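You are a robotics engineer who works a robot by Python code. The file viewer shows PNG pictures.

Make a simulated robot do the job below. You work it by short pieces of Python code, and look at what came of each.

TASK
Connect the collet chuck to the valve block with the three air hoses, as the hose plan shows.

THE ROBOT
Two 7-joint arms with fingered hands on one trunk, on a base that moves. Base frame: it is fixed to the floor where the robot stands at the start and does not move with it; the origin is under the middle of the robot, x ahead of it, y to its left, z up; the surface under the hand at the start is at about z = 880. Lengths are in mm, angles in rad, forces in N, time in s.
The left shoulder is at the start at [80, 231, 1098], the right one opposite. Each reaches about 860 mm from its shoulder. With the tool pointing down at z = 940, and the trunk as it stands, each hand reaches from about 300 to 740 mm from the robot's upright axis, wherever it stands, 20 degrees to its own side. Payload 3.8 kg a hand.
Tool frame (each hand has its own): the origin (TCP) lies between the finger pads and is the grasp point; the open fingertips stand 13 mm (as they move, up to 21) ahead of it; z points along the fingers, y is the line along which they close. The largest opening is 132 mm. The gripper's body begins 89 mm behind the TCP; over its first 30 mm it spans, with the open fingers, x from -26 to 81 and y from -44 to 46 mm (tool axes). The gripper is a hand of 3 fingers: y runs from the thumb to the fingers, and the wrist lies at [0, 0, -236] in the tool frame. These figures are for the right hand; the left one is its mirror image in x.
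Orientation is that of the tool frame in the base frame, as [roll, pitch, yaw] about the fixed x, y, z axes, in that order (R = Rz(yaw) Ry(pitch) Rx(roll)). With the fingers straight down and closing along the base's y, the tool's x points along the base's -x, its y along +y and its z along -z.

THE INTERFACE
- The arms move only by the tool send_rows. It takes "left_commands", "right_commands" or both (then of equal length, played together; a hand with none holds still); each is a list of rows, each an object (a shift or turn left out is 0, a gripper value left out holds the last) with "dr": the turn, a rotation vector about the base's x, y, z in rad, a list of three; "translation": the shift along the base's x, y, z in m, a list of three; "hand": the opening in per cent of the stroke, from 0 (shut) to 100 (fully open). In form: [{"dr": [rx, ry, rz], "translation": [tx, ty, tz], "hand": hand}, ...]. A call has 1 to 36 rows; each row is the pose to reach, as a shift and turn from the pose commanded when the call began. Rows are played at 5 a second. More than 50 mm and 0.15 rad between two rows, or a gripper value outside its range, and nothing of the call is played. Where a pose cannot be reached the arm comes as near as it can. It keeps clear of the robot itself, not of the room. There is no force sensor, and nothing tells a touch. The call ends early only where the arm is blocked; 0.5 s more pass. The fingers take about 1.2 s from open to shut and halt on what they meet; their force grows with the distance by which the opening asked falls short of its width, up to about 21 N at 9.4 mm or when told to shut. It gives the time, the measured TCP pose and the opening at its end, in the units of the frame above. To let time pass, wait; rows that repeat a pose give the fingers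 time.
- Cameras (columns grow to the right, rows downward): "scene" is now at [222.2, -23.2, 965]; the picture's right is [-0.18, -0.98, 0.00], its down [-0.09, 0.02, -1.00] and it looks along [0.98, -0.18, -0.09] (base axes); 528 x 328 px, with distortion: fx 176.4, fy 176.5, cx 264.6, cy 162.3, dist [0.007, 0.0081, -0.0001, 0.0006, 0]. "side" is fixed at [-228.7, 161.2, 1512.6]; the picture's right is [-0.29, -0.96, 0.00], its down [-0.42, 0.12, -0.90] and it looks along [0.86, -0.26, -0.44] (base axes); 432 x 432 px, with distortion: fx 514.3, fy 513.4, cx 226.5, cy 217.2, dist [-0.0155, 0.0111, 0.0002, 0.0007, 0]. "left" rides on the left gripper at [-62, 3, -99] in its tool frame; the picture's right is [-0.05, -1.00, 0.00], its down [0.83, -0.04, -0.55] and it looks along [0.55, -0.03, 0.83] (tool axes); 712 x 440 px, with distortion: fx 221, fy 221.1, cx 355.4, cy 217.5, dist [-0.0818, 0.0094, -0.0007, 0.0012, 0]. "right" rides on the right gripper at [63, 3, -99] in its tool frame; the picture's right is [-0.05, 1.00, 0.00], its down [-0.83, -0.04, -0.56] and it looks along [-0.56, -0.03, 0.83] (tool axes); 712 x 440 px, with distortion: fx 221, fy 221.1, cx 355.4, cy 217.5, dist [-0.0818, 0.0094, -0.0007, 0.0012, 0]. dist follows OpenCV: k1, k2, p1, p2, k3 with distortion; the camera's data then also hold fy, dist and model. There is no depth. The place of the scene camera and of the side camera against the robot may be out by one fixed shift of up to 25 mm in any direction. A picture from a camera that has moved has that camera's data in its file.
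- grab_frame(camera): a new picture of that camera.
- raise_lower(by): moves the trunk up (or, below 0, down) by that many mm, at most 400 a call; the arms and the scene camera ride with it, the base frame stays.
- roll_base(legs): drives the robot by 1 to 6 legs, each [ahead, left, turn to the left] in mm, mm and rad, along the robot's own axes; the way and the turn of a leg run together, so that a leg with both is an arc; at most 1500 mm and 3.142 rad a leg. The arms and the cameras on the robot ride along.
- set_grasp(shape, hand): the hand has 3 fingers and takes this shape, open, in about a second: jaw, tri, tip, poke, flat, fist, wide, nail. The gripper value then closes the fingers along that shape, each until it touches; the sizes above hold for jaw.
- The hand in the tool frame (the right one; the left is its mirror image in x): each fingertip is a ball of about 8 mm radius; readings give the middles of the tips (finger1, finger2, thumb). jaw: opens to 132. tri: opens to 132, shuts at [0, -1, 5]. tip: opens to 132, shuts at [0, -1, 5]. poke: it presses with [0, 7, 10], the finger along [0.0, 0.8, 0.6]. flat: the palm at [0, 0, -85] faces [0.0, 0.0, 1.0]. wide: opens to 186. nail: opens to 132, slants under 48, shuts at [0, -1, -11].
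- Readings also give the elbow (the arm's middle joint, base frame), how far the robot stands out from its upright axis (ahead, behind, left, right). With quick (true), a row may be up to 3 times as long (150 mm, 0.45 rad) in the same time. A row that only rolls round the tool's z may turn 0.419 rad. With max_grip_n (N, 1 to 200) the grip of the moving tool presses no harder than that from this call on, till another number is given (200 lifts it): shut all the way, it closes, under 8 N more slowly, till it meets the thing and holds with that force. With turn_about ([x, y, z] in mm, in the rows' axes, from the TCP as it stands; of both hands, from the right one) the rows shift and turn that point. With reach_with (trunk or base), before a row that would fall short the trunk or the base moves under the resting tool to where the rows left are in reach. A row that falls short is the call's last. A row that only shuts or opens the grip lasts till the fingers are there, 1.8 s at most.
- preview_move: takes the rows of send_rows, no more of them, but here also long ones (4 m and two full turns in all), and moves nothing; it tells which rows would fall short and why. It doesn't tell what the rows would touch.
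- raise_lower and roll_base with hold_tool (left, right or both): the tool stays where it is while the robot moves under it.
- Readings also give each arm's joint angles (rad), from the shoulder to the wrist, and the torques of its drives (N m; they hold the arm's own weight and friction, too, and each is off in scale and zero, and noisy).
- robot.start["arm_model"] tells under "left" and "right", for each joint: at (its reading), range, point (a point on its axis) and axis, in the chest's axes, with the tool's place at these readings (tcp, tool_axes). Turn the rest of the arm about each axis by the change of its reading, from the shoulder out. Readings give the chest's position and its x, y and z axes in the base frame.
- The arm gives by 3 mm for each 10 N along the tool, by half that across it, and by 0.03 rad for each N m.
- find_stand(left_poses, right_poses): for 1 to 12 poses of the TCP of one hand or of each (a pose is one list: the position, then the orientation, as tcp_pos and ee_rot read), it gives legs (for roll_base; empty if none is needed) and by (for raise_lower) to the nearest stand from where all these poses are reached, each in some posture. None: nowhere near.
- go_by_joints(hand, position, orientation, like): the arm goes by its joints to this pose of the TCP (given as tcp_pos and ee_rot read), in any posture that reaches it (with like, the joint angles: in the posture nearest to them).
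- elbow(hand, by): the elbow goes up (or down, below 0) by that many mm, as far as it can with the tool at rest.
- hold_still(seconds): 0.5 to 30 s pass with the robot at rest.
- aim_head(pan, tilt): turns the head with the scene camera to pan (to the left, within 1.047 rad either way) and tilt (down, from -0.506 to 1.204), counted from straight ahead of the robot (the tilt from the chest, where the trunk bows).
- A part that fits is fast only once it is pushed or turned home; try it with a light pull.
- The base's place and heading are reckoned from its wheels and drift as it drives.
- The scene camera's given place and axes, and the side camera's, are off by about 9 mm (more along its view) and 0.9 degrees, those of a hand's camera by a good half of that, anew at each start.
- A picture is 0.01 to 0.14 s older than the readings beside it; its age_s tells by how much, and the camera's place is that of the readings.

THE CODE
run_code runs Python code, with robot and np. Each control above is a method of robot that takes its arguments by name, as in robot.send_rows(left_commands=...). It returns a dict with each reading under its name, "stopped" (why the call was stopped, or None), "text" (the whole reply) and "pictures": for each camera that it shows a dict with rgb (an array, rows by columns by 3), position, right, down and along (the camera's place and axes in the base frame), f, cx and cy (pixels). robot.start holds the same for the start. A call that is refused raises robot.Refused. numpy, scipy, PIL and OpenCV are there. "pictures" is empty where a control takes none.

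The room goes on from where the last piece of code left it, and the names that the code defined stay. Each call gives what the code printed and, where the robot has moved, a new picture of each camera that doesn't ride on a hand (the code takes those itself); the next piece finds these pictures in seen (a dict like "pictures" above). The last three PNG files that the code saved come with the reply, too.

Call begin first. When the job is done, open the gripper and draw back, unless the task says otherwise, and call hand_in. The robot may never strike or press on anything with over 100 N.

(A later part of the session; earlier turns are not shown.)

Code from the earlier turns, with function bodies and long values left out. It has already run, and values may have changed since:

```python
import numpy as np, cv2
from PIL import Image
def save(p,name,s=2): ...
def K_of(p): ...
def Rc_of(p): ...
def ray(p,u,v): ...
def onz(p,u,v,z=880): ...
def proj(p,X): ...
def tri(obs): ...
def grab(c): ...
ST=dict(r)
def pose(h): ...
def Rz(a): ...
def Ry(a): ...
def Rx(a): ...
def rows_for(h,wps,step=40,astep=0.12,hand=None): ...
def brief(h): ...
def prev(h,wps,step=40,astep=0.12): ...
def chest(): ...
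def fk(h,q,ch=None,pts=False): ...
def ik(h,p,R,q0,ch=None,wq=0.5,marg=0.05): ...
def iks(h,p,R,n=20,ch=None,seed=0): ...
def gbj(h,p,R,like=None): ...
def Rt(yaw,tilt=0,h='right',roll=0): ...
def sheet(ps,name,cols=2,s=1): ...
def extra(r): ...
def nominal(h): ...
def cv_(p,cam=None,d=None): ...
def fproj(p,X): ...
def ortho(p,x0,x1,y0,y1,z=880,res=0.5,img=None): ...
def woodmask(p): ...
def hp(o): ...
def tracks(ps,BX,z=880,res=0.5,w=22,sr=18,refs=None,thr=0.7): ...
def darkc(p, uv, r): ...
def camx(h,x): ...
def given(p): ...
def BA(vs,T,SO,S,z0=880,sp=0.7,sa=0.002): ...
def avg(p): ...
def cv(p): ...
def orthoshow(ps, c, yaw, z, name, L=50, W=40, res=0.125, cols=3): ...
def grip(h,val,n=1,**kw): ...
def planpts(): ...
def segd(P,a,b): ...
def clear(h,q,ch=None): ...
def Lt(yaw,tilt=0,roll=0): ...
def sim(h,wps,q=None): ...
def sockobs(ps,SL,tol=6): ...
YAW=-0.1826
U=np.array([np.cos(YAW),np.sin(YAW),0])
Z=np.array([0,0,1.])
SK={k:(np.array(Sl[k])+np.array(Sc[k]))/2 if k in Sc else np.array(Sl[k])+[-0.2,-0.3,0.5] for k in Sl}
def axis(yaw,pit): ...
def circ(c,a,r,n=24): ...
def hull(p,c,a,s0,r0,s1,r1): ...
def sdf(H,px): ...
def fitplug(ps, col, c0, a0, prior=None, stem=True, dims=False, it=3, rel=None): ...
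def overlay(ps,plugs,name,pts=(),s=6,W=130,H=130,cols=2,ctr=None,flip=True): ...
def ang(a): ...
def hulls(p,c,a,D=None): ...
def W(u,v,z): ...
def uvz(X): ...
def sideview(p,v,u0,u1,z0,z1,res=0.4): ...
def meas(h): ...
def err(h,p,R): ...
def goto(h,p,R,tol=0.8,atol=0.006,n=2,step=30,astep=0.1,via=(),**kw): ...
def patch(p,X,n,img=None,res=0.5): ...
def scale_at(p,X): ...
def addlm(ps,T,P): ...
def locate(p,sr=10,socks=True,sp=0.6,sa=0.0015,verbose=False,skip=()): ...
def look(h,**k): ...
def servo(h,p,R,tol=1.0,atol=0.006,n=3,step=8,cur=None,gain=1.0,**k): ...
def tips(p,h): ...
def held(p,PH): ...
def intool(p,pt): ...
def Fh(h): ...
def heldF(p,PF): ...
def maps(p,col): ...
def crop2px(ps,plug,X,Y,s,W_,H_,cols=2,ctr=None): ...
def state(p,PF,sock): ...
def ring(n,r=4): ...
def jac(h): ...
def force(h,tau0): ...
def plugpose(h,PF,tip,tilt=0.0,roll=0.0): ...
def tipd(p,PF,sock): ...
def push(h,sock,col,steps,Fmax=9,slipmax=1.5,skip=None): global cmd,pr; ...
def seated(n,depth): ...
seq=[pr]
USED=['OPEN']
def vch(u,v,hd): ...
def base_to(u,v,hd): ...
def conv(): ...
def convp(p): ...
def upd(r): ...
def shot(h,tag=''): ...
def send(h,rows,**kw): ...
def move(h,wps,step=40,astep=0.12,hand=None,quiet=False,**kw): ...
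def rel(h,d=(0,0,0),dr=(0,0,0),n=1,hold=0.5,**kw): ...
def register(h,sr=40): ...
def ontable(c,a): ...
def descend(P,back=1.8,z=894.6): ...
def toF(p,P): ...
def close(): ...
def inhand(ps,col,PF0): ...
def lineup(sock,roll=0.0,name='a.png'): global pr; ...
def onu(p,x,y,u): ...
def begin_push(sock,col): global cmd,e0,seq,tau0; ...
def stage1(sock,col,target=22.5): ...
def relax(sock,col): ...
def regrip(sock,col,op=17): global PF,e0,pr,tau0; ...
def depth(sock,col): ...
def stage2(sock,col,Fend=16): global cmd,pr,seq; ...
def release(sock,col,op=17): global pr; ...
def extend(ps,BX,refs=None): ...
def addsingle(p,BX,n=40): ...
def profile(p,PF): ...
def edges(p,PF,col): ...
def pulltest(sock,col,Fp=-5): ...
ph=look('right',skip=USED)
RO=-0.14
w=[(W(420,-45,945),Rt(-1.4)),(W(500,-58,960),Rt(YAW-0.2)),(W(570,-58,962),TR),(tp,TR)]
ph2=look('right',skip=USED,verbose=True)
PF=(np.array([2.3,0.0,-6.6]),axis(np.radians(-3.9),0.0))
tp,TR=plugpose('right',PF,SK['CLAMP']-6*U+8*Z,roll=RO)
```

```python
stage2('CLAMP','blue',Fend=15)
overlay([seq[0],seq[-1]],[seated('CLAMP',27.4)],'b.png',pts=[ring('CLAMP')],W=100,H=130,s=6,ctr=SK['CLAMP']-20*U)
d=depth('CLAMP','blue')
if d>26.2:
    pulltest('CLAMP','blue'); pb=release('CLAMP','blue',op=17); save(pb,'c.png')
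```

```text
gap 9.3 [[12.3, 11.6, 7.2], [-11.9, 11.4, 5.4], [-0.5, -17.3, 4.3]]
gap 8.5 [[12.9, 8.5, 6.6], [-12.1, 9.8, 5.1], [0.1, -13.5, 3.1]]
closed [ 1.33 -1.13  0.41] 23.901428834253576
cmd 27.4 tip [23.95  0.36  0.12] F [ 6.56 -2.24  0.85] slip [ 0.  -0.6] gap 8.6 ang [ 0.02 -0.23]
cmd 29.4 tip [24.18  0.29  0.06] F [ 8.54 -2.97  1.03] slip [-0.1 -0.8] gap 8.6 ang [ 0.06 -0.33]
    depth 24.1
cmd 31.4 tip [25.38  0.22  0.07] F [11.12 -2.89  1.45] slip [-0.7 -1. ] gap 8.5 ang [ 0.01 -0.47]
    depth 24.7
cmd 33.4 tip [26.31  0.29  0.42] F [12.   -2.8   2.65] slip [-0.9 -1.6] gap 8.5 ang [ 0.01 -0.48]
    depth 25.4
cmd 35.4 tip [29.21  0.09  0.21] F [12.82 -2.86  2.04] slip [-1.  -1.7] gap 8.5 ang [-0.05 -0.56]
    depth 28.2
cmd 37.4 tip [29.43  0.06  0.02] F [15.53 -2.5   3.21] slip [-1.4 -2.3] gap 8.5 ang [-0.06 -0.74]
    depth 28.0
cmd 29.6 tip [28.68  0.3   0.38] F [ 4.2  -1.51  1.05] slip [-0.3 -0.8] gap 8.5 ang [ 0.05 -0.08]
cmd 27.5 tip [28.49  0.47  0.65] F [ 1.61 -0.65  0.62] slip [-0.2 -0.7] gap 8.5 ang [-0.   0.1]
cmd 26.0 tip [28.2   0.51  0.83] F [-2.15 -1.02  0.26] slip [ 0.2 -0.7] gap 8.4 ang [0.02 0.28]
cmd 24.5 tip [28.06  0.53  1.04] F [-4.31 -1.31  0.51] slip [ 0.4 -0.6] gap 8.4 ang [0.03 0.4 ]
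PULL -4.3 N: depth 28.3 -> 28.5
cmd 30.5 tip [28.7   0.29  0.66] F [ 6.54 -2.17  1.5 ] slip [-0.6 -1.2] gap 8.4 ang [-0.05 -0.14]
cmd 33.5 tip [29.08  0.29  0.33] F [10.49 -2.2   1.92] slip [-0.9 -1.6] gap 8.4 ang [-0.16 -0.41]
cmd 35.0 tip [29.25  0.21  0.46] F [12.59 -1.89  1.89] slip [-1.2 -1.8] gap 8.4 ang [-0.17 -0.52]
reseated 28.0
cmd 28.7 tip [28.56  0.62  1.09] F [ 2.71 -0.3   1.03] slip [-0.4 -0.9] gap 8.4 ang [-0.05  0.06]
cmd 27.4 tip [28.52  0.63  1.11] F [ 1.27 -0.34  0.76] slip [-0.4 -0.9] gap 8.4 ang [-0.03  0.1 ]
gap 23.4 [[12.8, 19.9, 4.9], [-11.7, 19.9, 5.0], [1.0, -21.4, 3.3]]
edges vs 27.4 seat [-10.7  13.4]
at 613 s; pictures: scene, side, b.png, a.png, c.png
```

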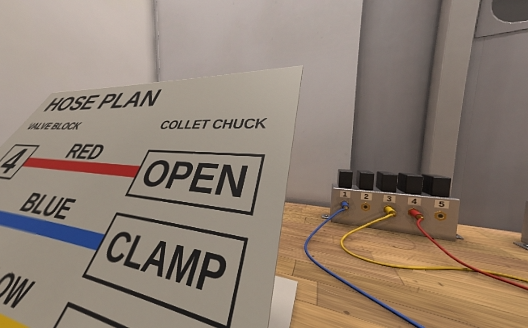

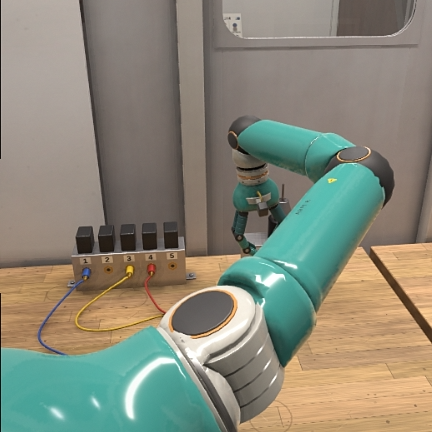

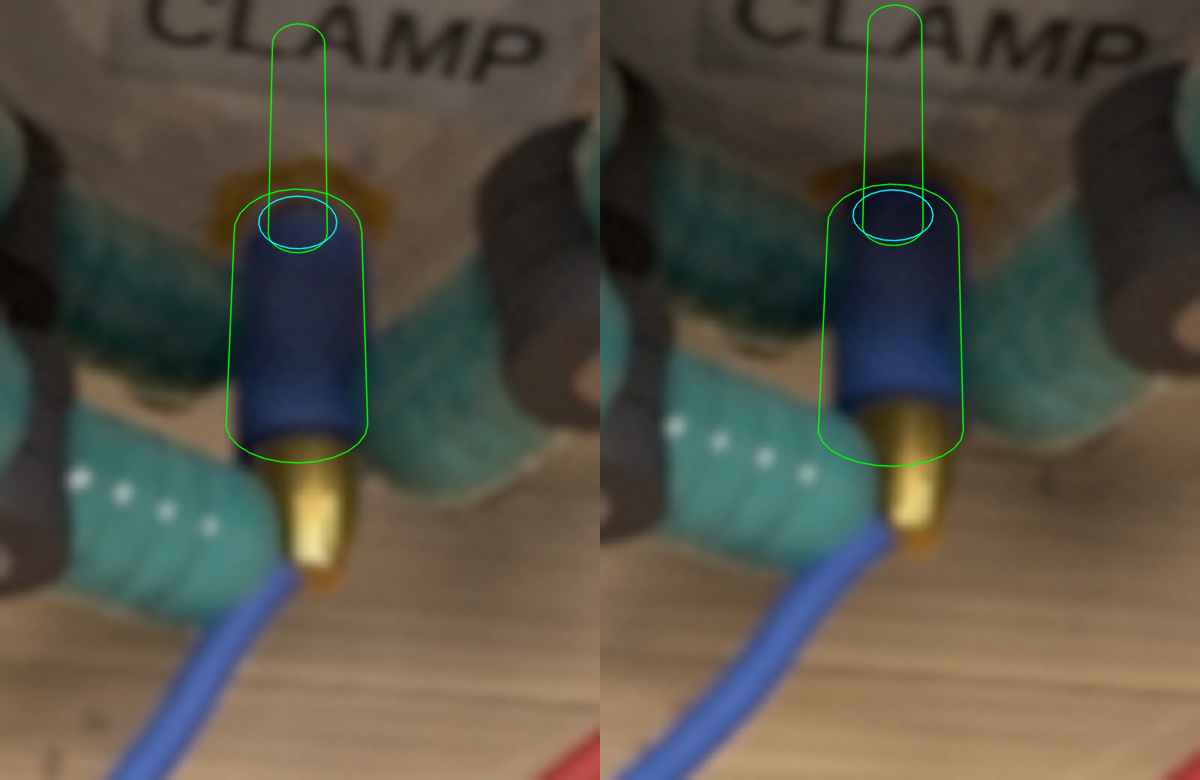

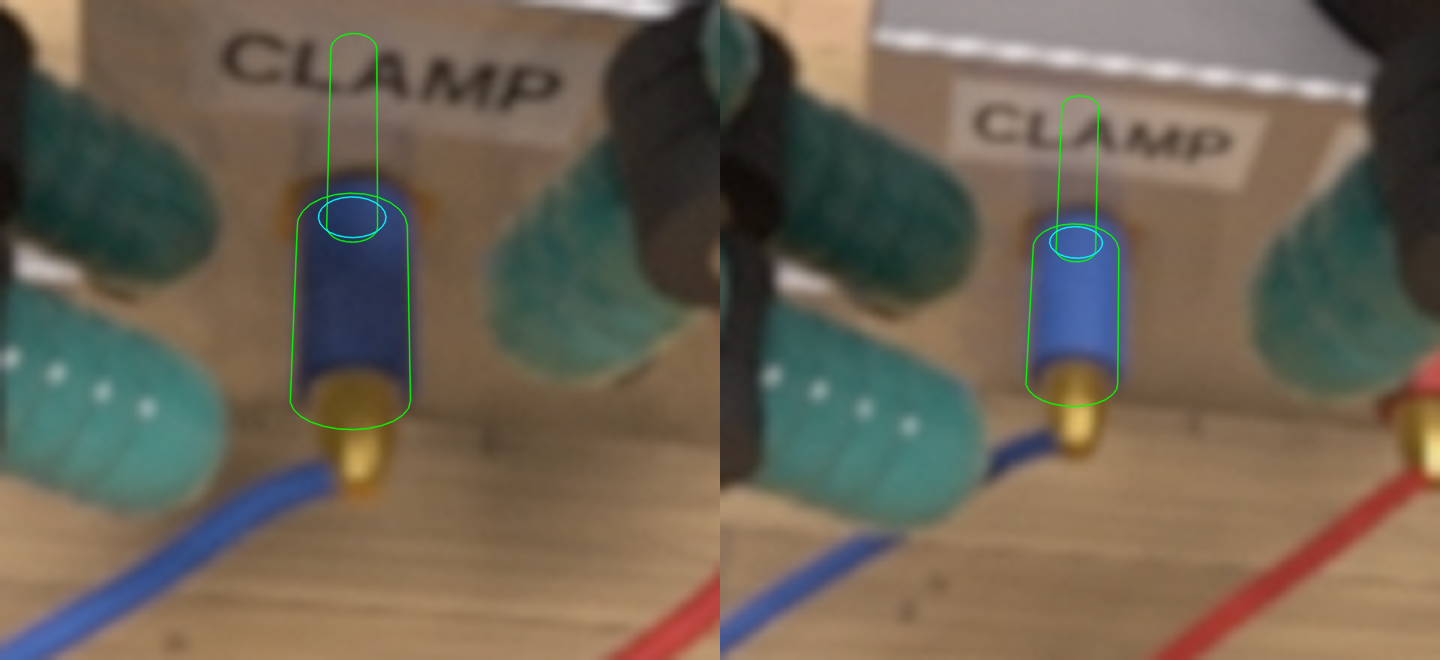

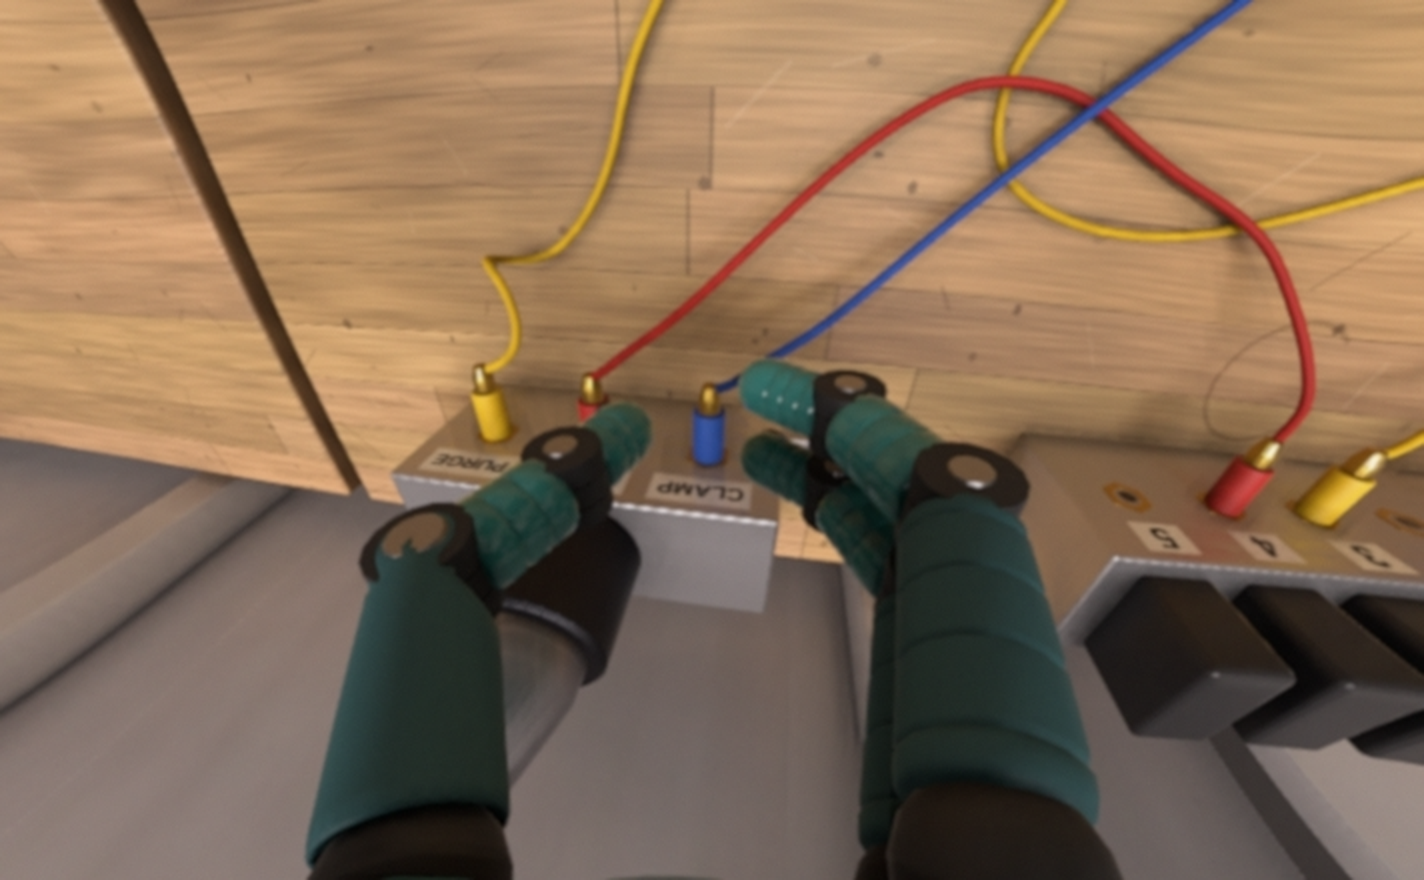

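```python
w=[(W(560,-60,1010),Rt(YAW)),(W(560,-80,1010),Rt(YAW-1.6)),(W(560,-110,1000),Rt(YAW-3.1)),(W(612,-110,975),Rt(YAW-3.1))]
sim('right',w)
move('right',w,step=20,astep=0.14); upd(robot.hold_still(seconds=0.5))
t1=look('right',skip=USED,verbose=True); print(uvz(t1['position']))
orthoshow([t1],W(685,-110,0),YAW,930.5,'a.png',L=30,W=70,res=0.1,cols=1)
w=[(W(580,-60,1000),Rt(YAW-3.1)),(W(580,240,1000),Rt(YAW-3.1)),(W(626,245,975),Rt(YAW-3.1))]; sim('right',w)
move('right',w,step=25,astep=0.14); upd(robot.hold_still(seconds=0.5))
t2=look('right',skip=USED,verbose=True); print(uvz(t2['position']))
orthoshow([t2],W(685,243,0),YAW,930.2,'b.png',L=30,W=90,res=0.12,cols=1)
```

```text
[ 539.79 -160.69 1010.  ] q [ 1.69  1.84 -1.49  1.67  1.85 -1.49 -1.05] err 0.0 clear [348. 436. 392.] elbow [ 250. -232. 1263.]
[ 536.16 -180.36 1010.  ] q [ 1.7   1.86 -1.52  1.64  1.86 -1.48  0.49] err 0.0 clear [348. 438. 395.] elbow [ 242. -235. 1264.]
[ 530.72 -209.86 1000.  ] q [ 1.68  1.89 -1.56  1.59  1.86 -1.45  1.9 ] err 0.0 clear [348. 458. 415.] elbow [ 234. -238. 1263.]
[ 581.85 -219.3   975.  ] q [ 1.63  1.72 -1.57  1.35  1.88 -1.41  1.81] err 0.0 clear [348. 487. 456.] elbow [ 285. -221. 1249.]
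right t 619.4 pos [582.14, -219.38, 974.5] rot [-3.137, 0.004, -0.1434] gap 23.2 
  q [1.613, 1.707, -1.548, 1.333, 1.88, -1.422, 1.812] elbow [288.4, -221.9, 1247.3] chest [63.2, 286.3, 1162.2]
  locate right 57 [] [0.94 0.94 0.32] [ 0.9 -1.5 -2.7] rms px 0.29
[ 678.39 -115.15 1071.51]
[ 559.46 -164.32 1000.  ] q [ 1.68  1.78 -1.51  1.59  1.85 -1.47  2.02] err 0.0 clear [348. 440. 398.] elbow [ 268. -227. 1259.]
[ 613.94  130.69 1000.  ] q [ 1.85  1.15 -1.47  1.57  1.81 -1.5   2.66] err 0.0 clear [332. 188. 139.] elbow [ 417.  -94. 1251.]
[660.08 127.25 975.  ] q [ 1.8   1.05 -1.49  1.34  1.79 -1.48  2.52] err 0.0 clear [313. 212. 171.] elbow [ 434.  -68. 1233.]
right t 623.9 pos [662.75, 126.83, 974.1] rot [3.141, 0.002, -0.1444] gap 23.2 
  q [1.834, 1.045, -1.531, 1.325, 1.813, -1.463, 2.512] elbow [433.6, -63.4, 1235.4] chest [63.7, 285.6, 1161.6]
  locate right 66 ['5'] [1.06 0.2  0.18] [ 2.1 -1.5 -1.5] rms px 0.24
[ 694.45  240.25 1071.03]
at 624 s; pictures: scene, side, a.png, b.png
```

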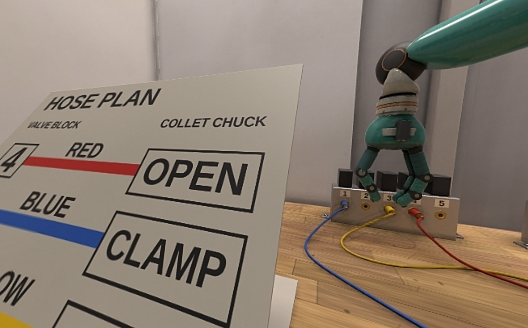

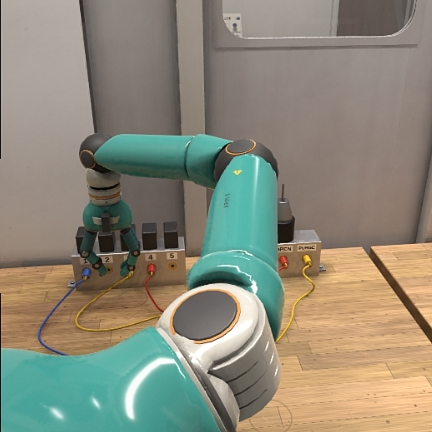

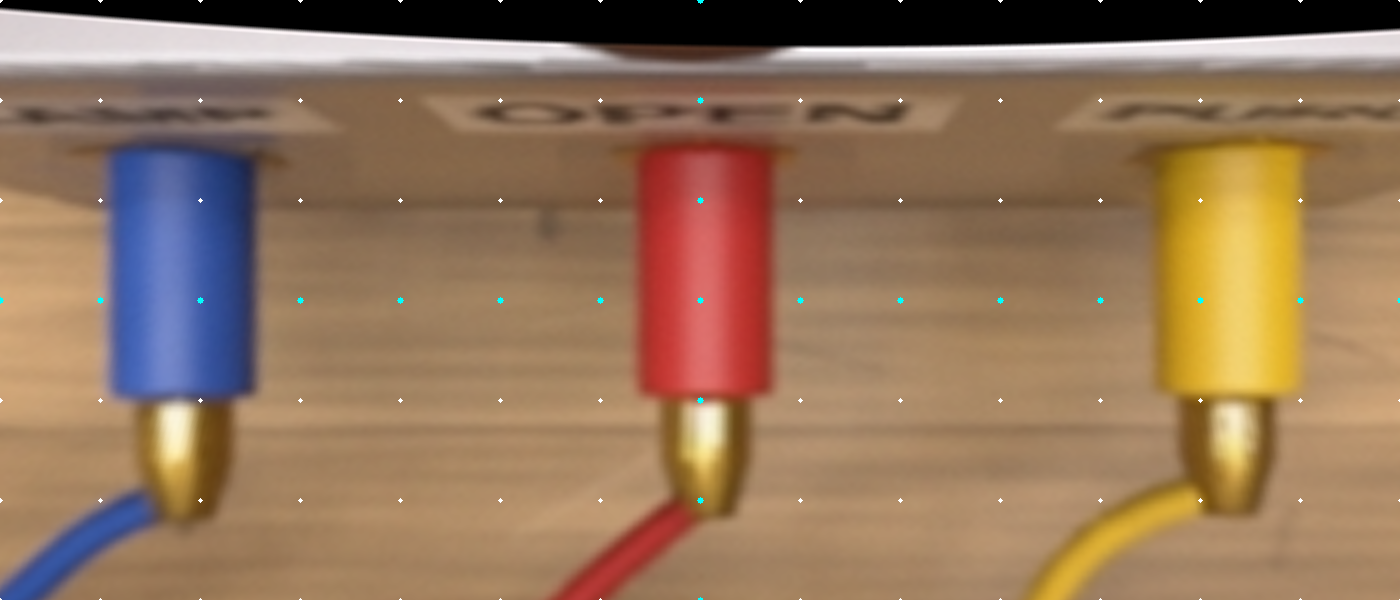

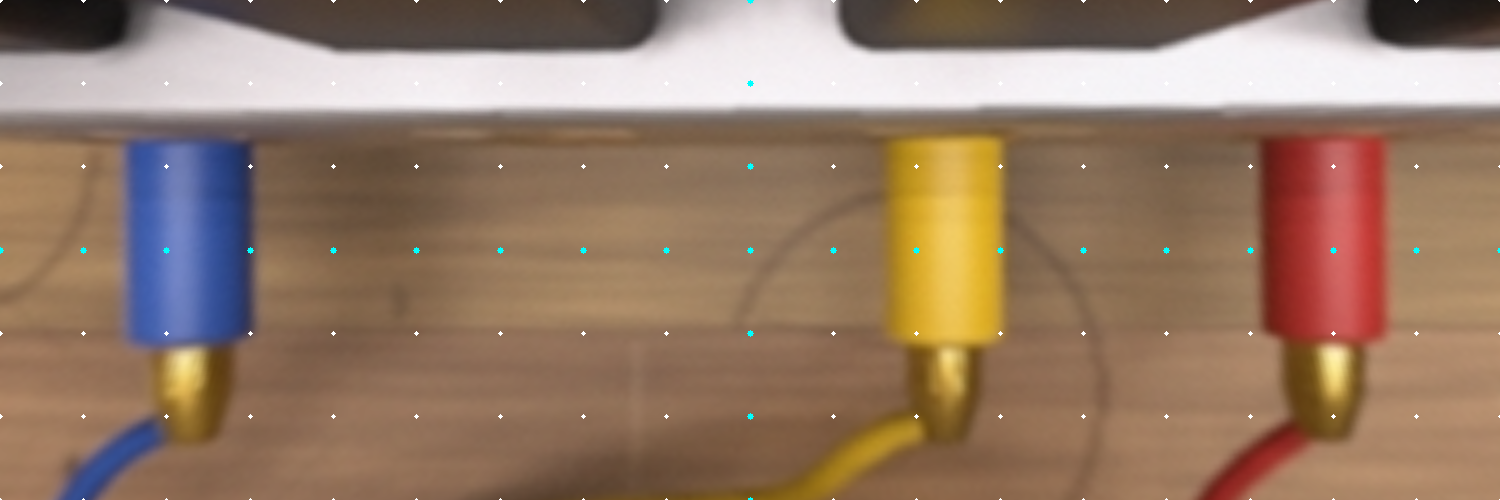

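```python
w=[(W(570,200,1040),Rt(YAW-3.1)),(W(520,120,1080),Rt(YAW-1.6)),(W(470,70,1100),Rt(YAW))]; sim('right',w)
move('right',w,step=25,astep=0.14); grip('right',100); upd(robot.hold_still(seconds=2.0))
pf=look('right',skip=USED); Image.fromarray(cv2.resize(pf['rgb'][::-1,::-1],None,fx=2.2,fy=2.2,interpolation=cv2.INTER_CUBIC)).save('a.png')
print(ST['left_finger_gap'],ST['right_finger_gap'],uvz(ST['right_tcp_pos']),uvz(ST['left_tcp_pos']))
```

```text
[ 596.84   93.17 1040.  ] q [ 1.93  1.29 -1.49  1.64  1.87 -1.55  2.62] err 0.0 clear [346. 225. 162.] elbow [ 391. -124. 1273.]
[ 533.15   23.58 1080.  ] q [ 1.9   1.57 -1.35  1.87  1.92 -1.67  1.1 ] err 0.0 clear [348. 232. 167.] elbow [ 325. -188. 1278.]
[ 474.9   -16.51 1100.  ] q [ 1.86  1.78 -1.24  2.04  1.99 -1.72 -0.52] err 0.0 clear [348. 290. 213.] elbow [ 265. -222. 1279.]
right t 630.3 pos [473.01, -17.12, 1099.7] rot [-3.139, -0.001, 2.9656] gap 23.2 
  q [1.778, 1.775, -1.162, 2.035, 1.984, -1.735, -0.525] elbow [267.2, -222.5, 1277.1] chest [63.3, 284.3, 1162.7]
gap 132.0 [[12.5, 73.2, 5.3], [-12.0, 74.3, 4.6], [-0.4, -74.8, 4.2]]
132.0 131.7 [ 468.45   69.09 1099.7 ] [ 360.74  543.06 1332.4 ]
at 634 s; pictures: scene, side, a.png
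```

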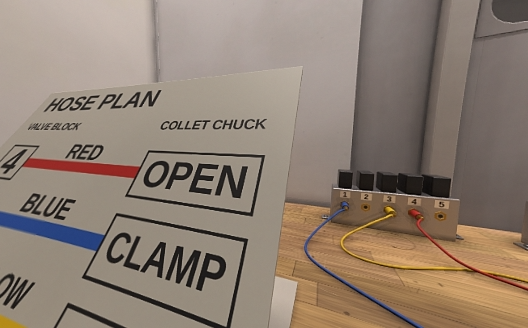

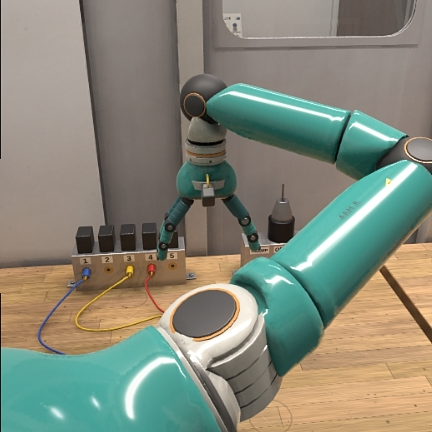

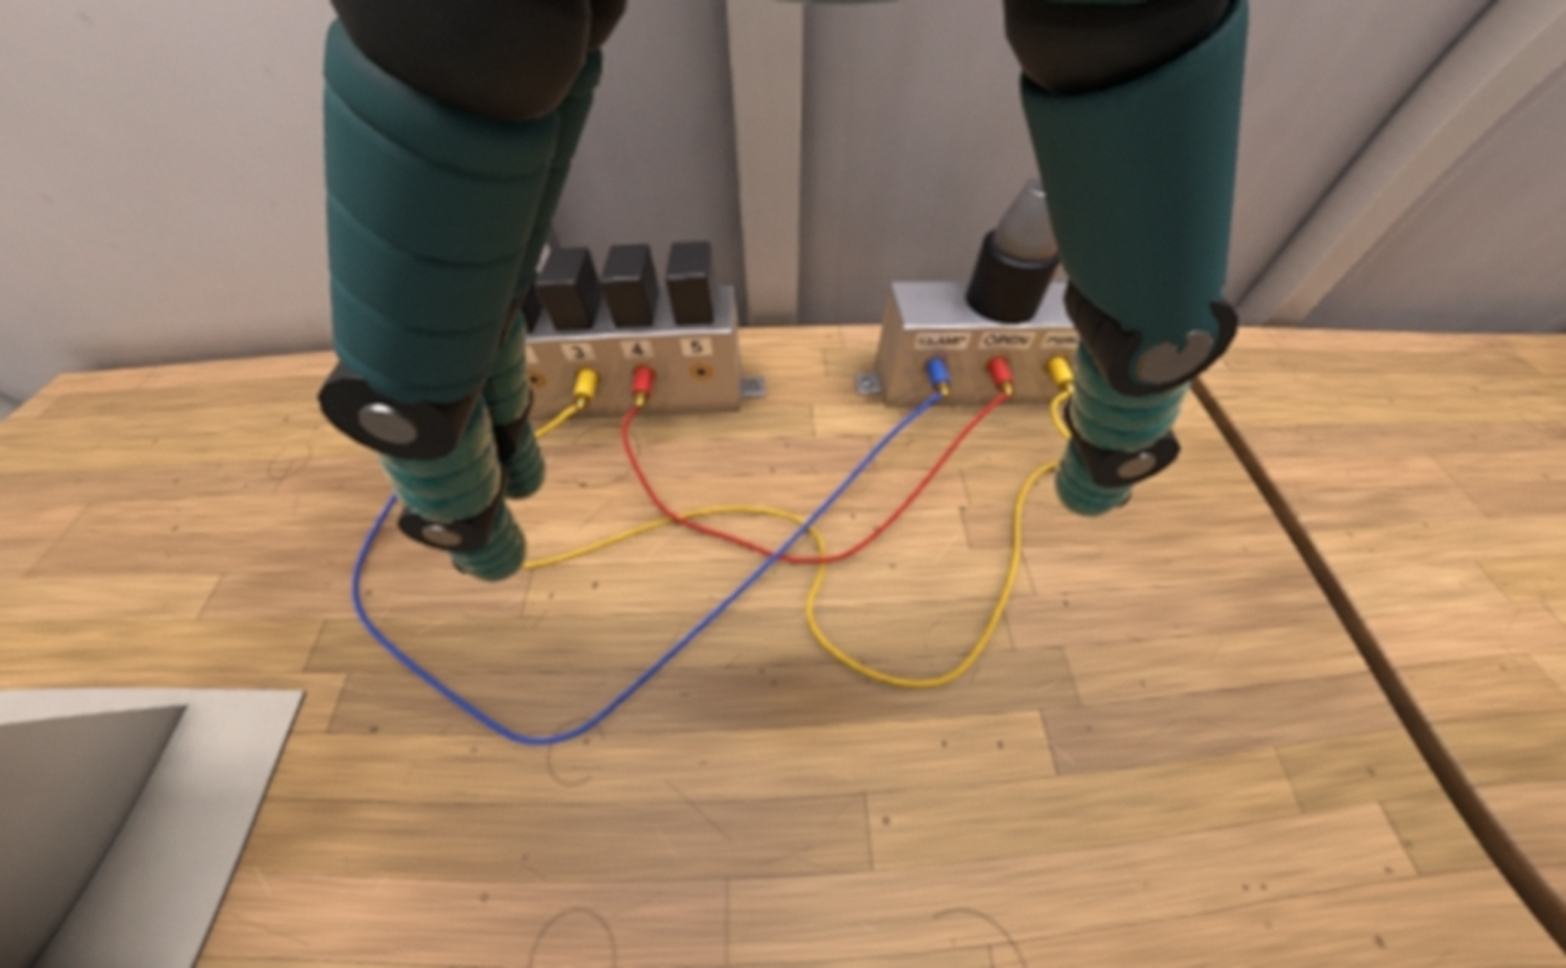

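Request:
hand_in()

```text
Handed in.
```

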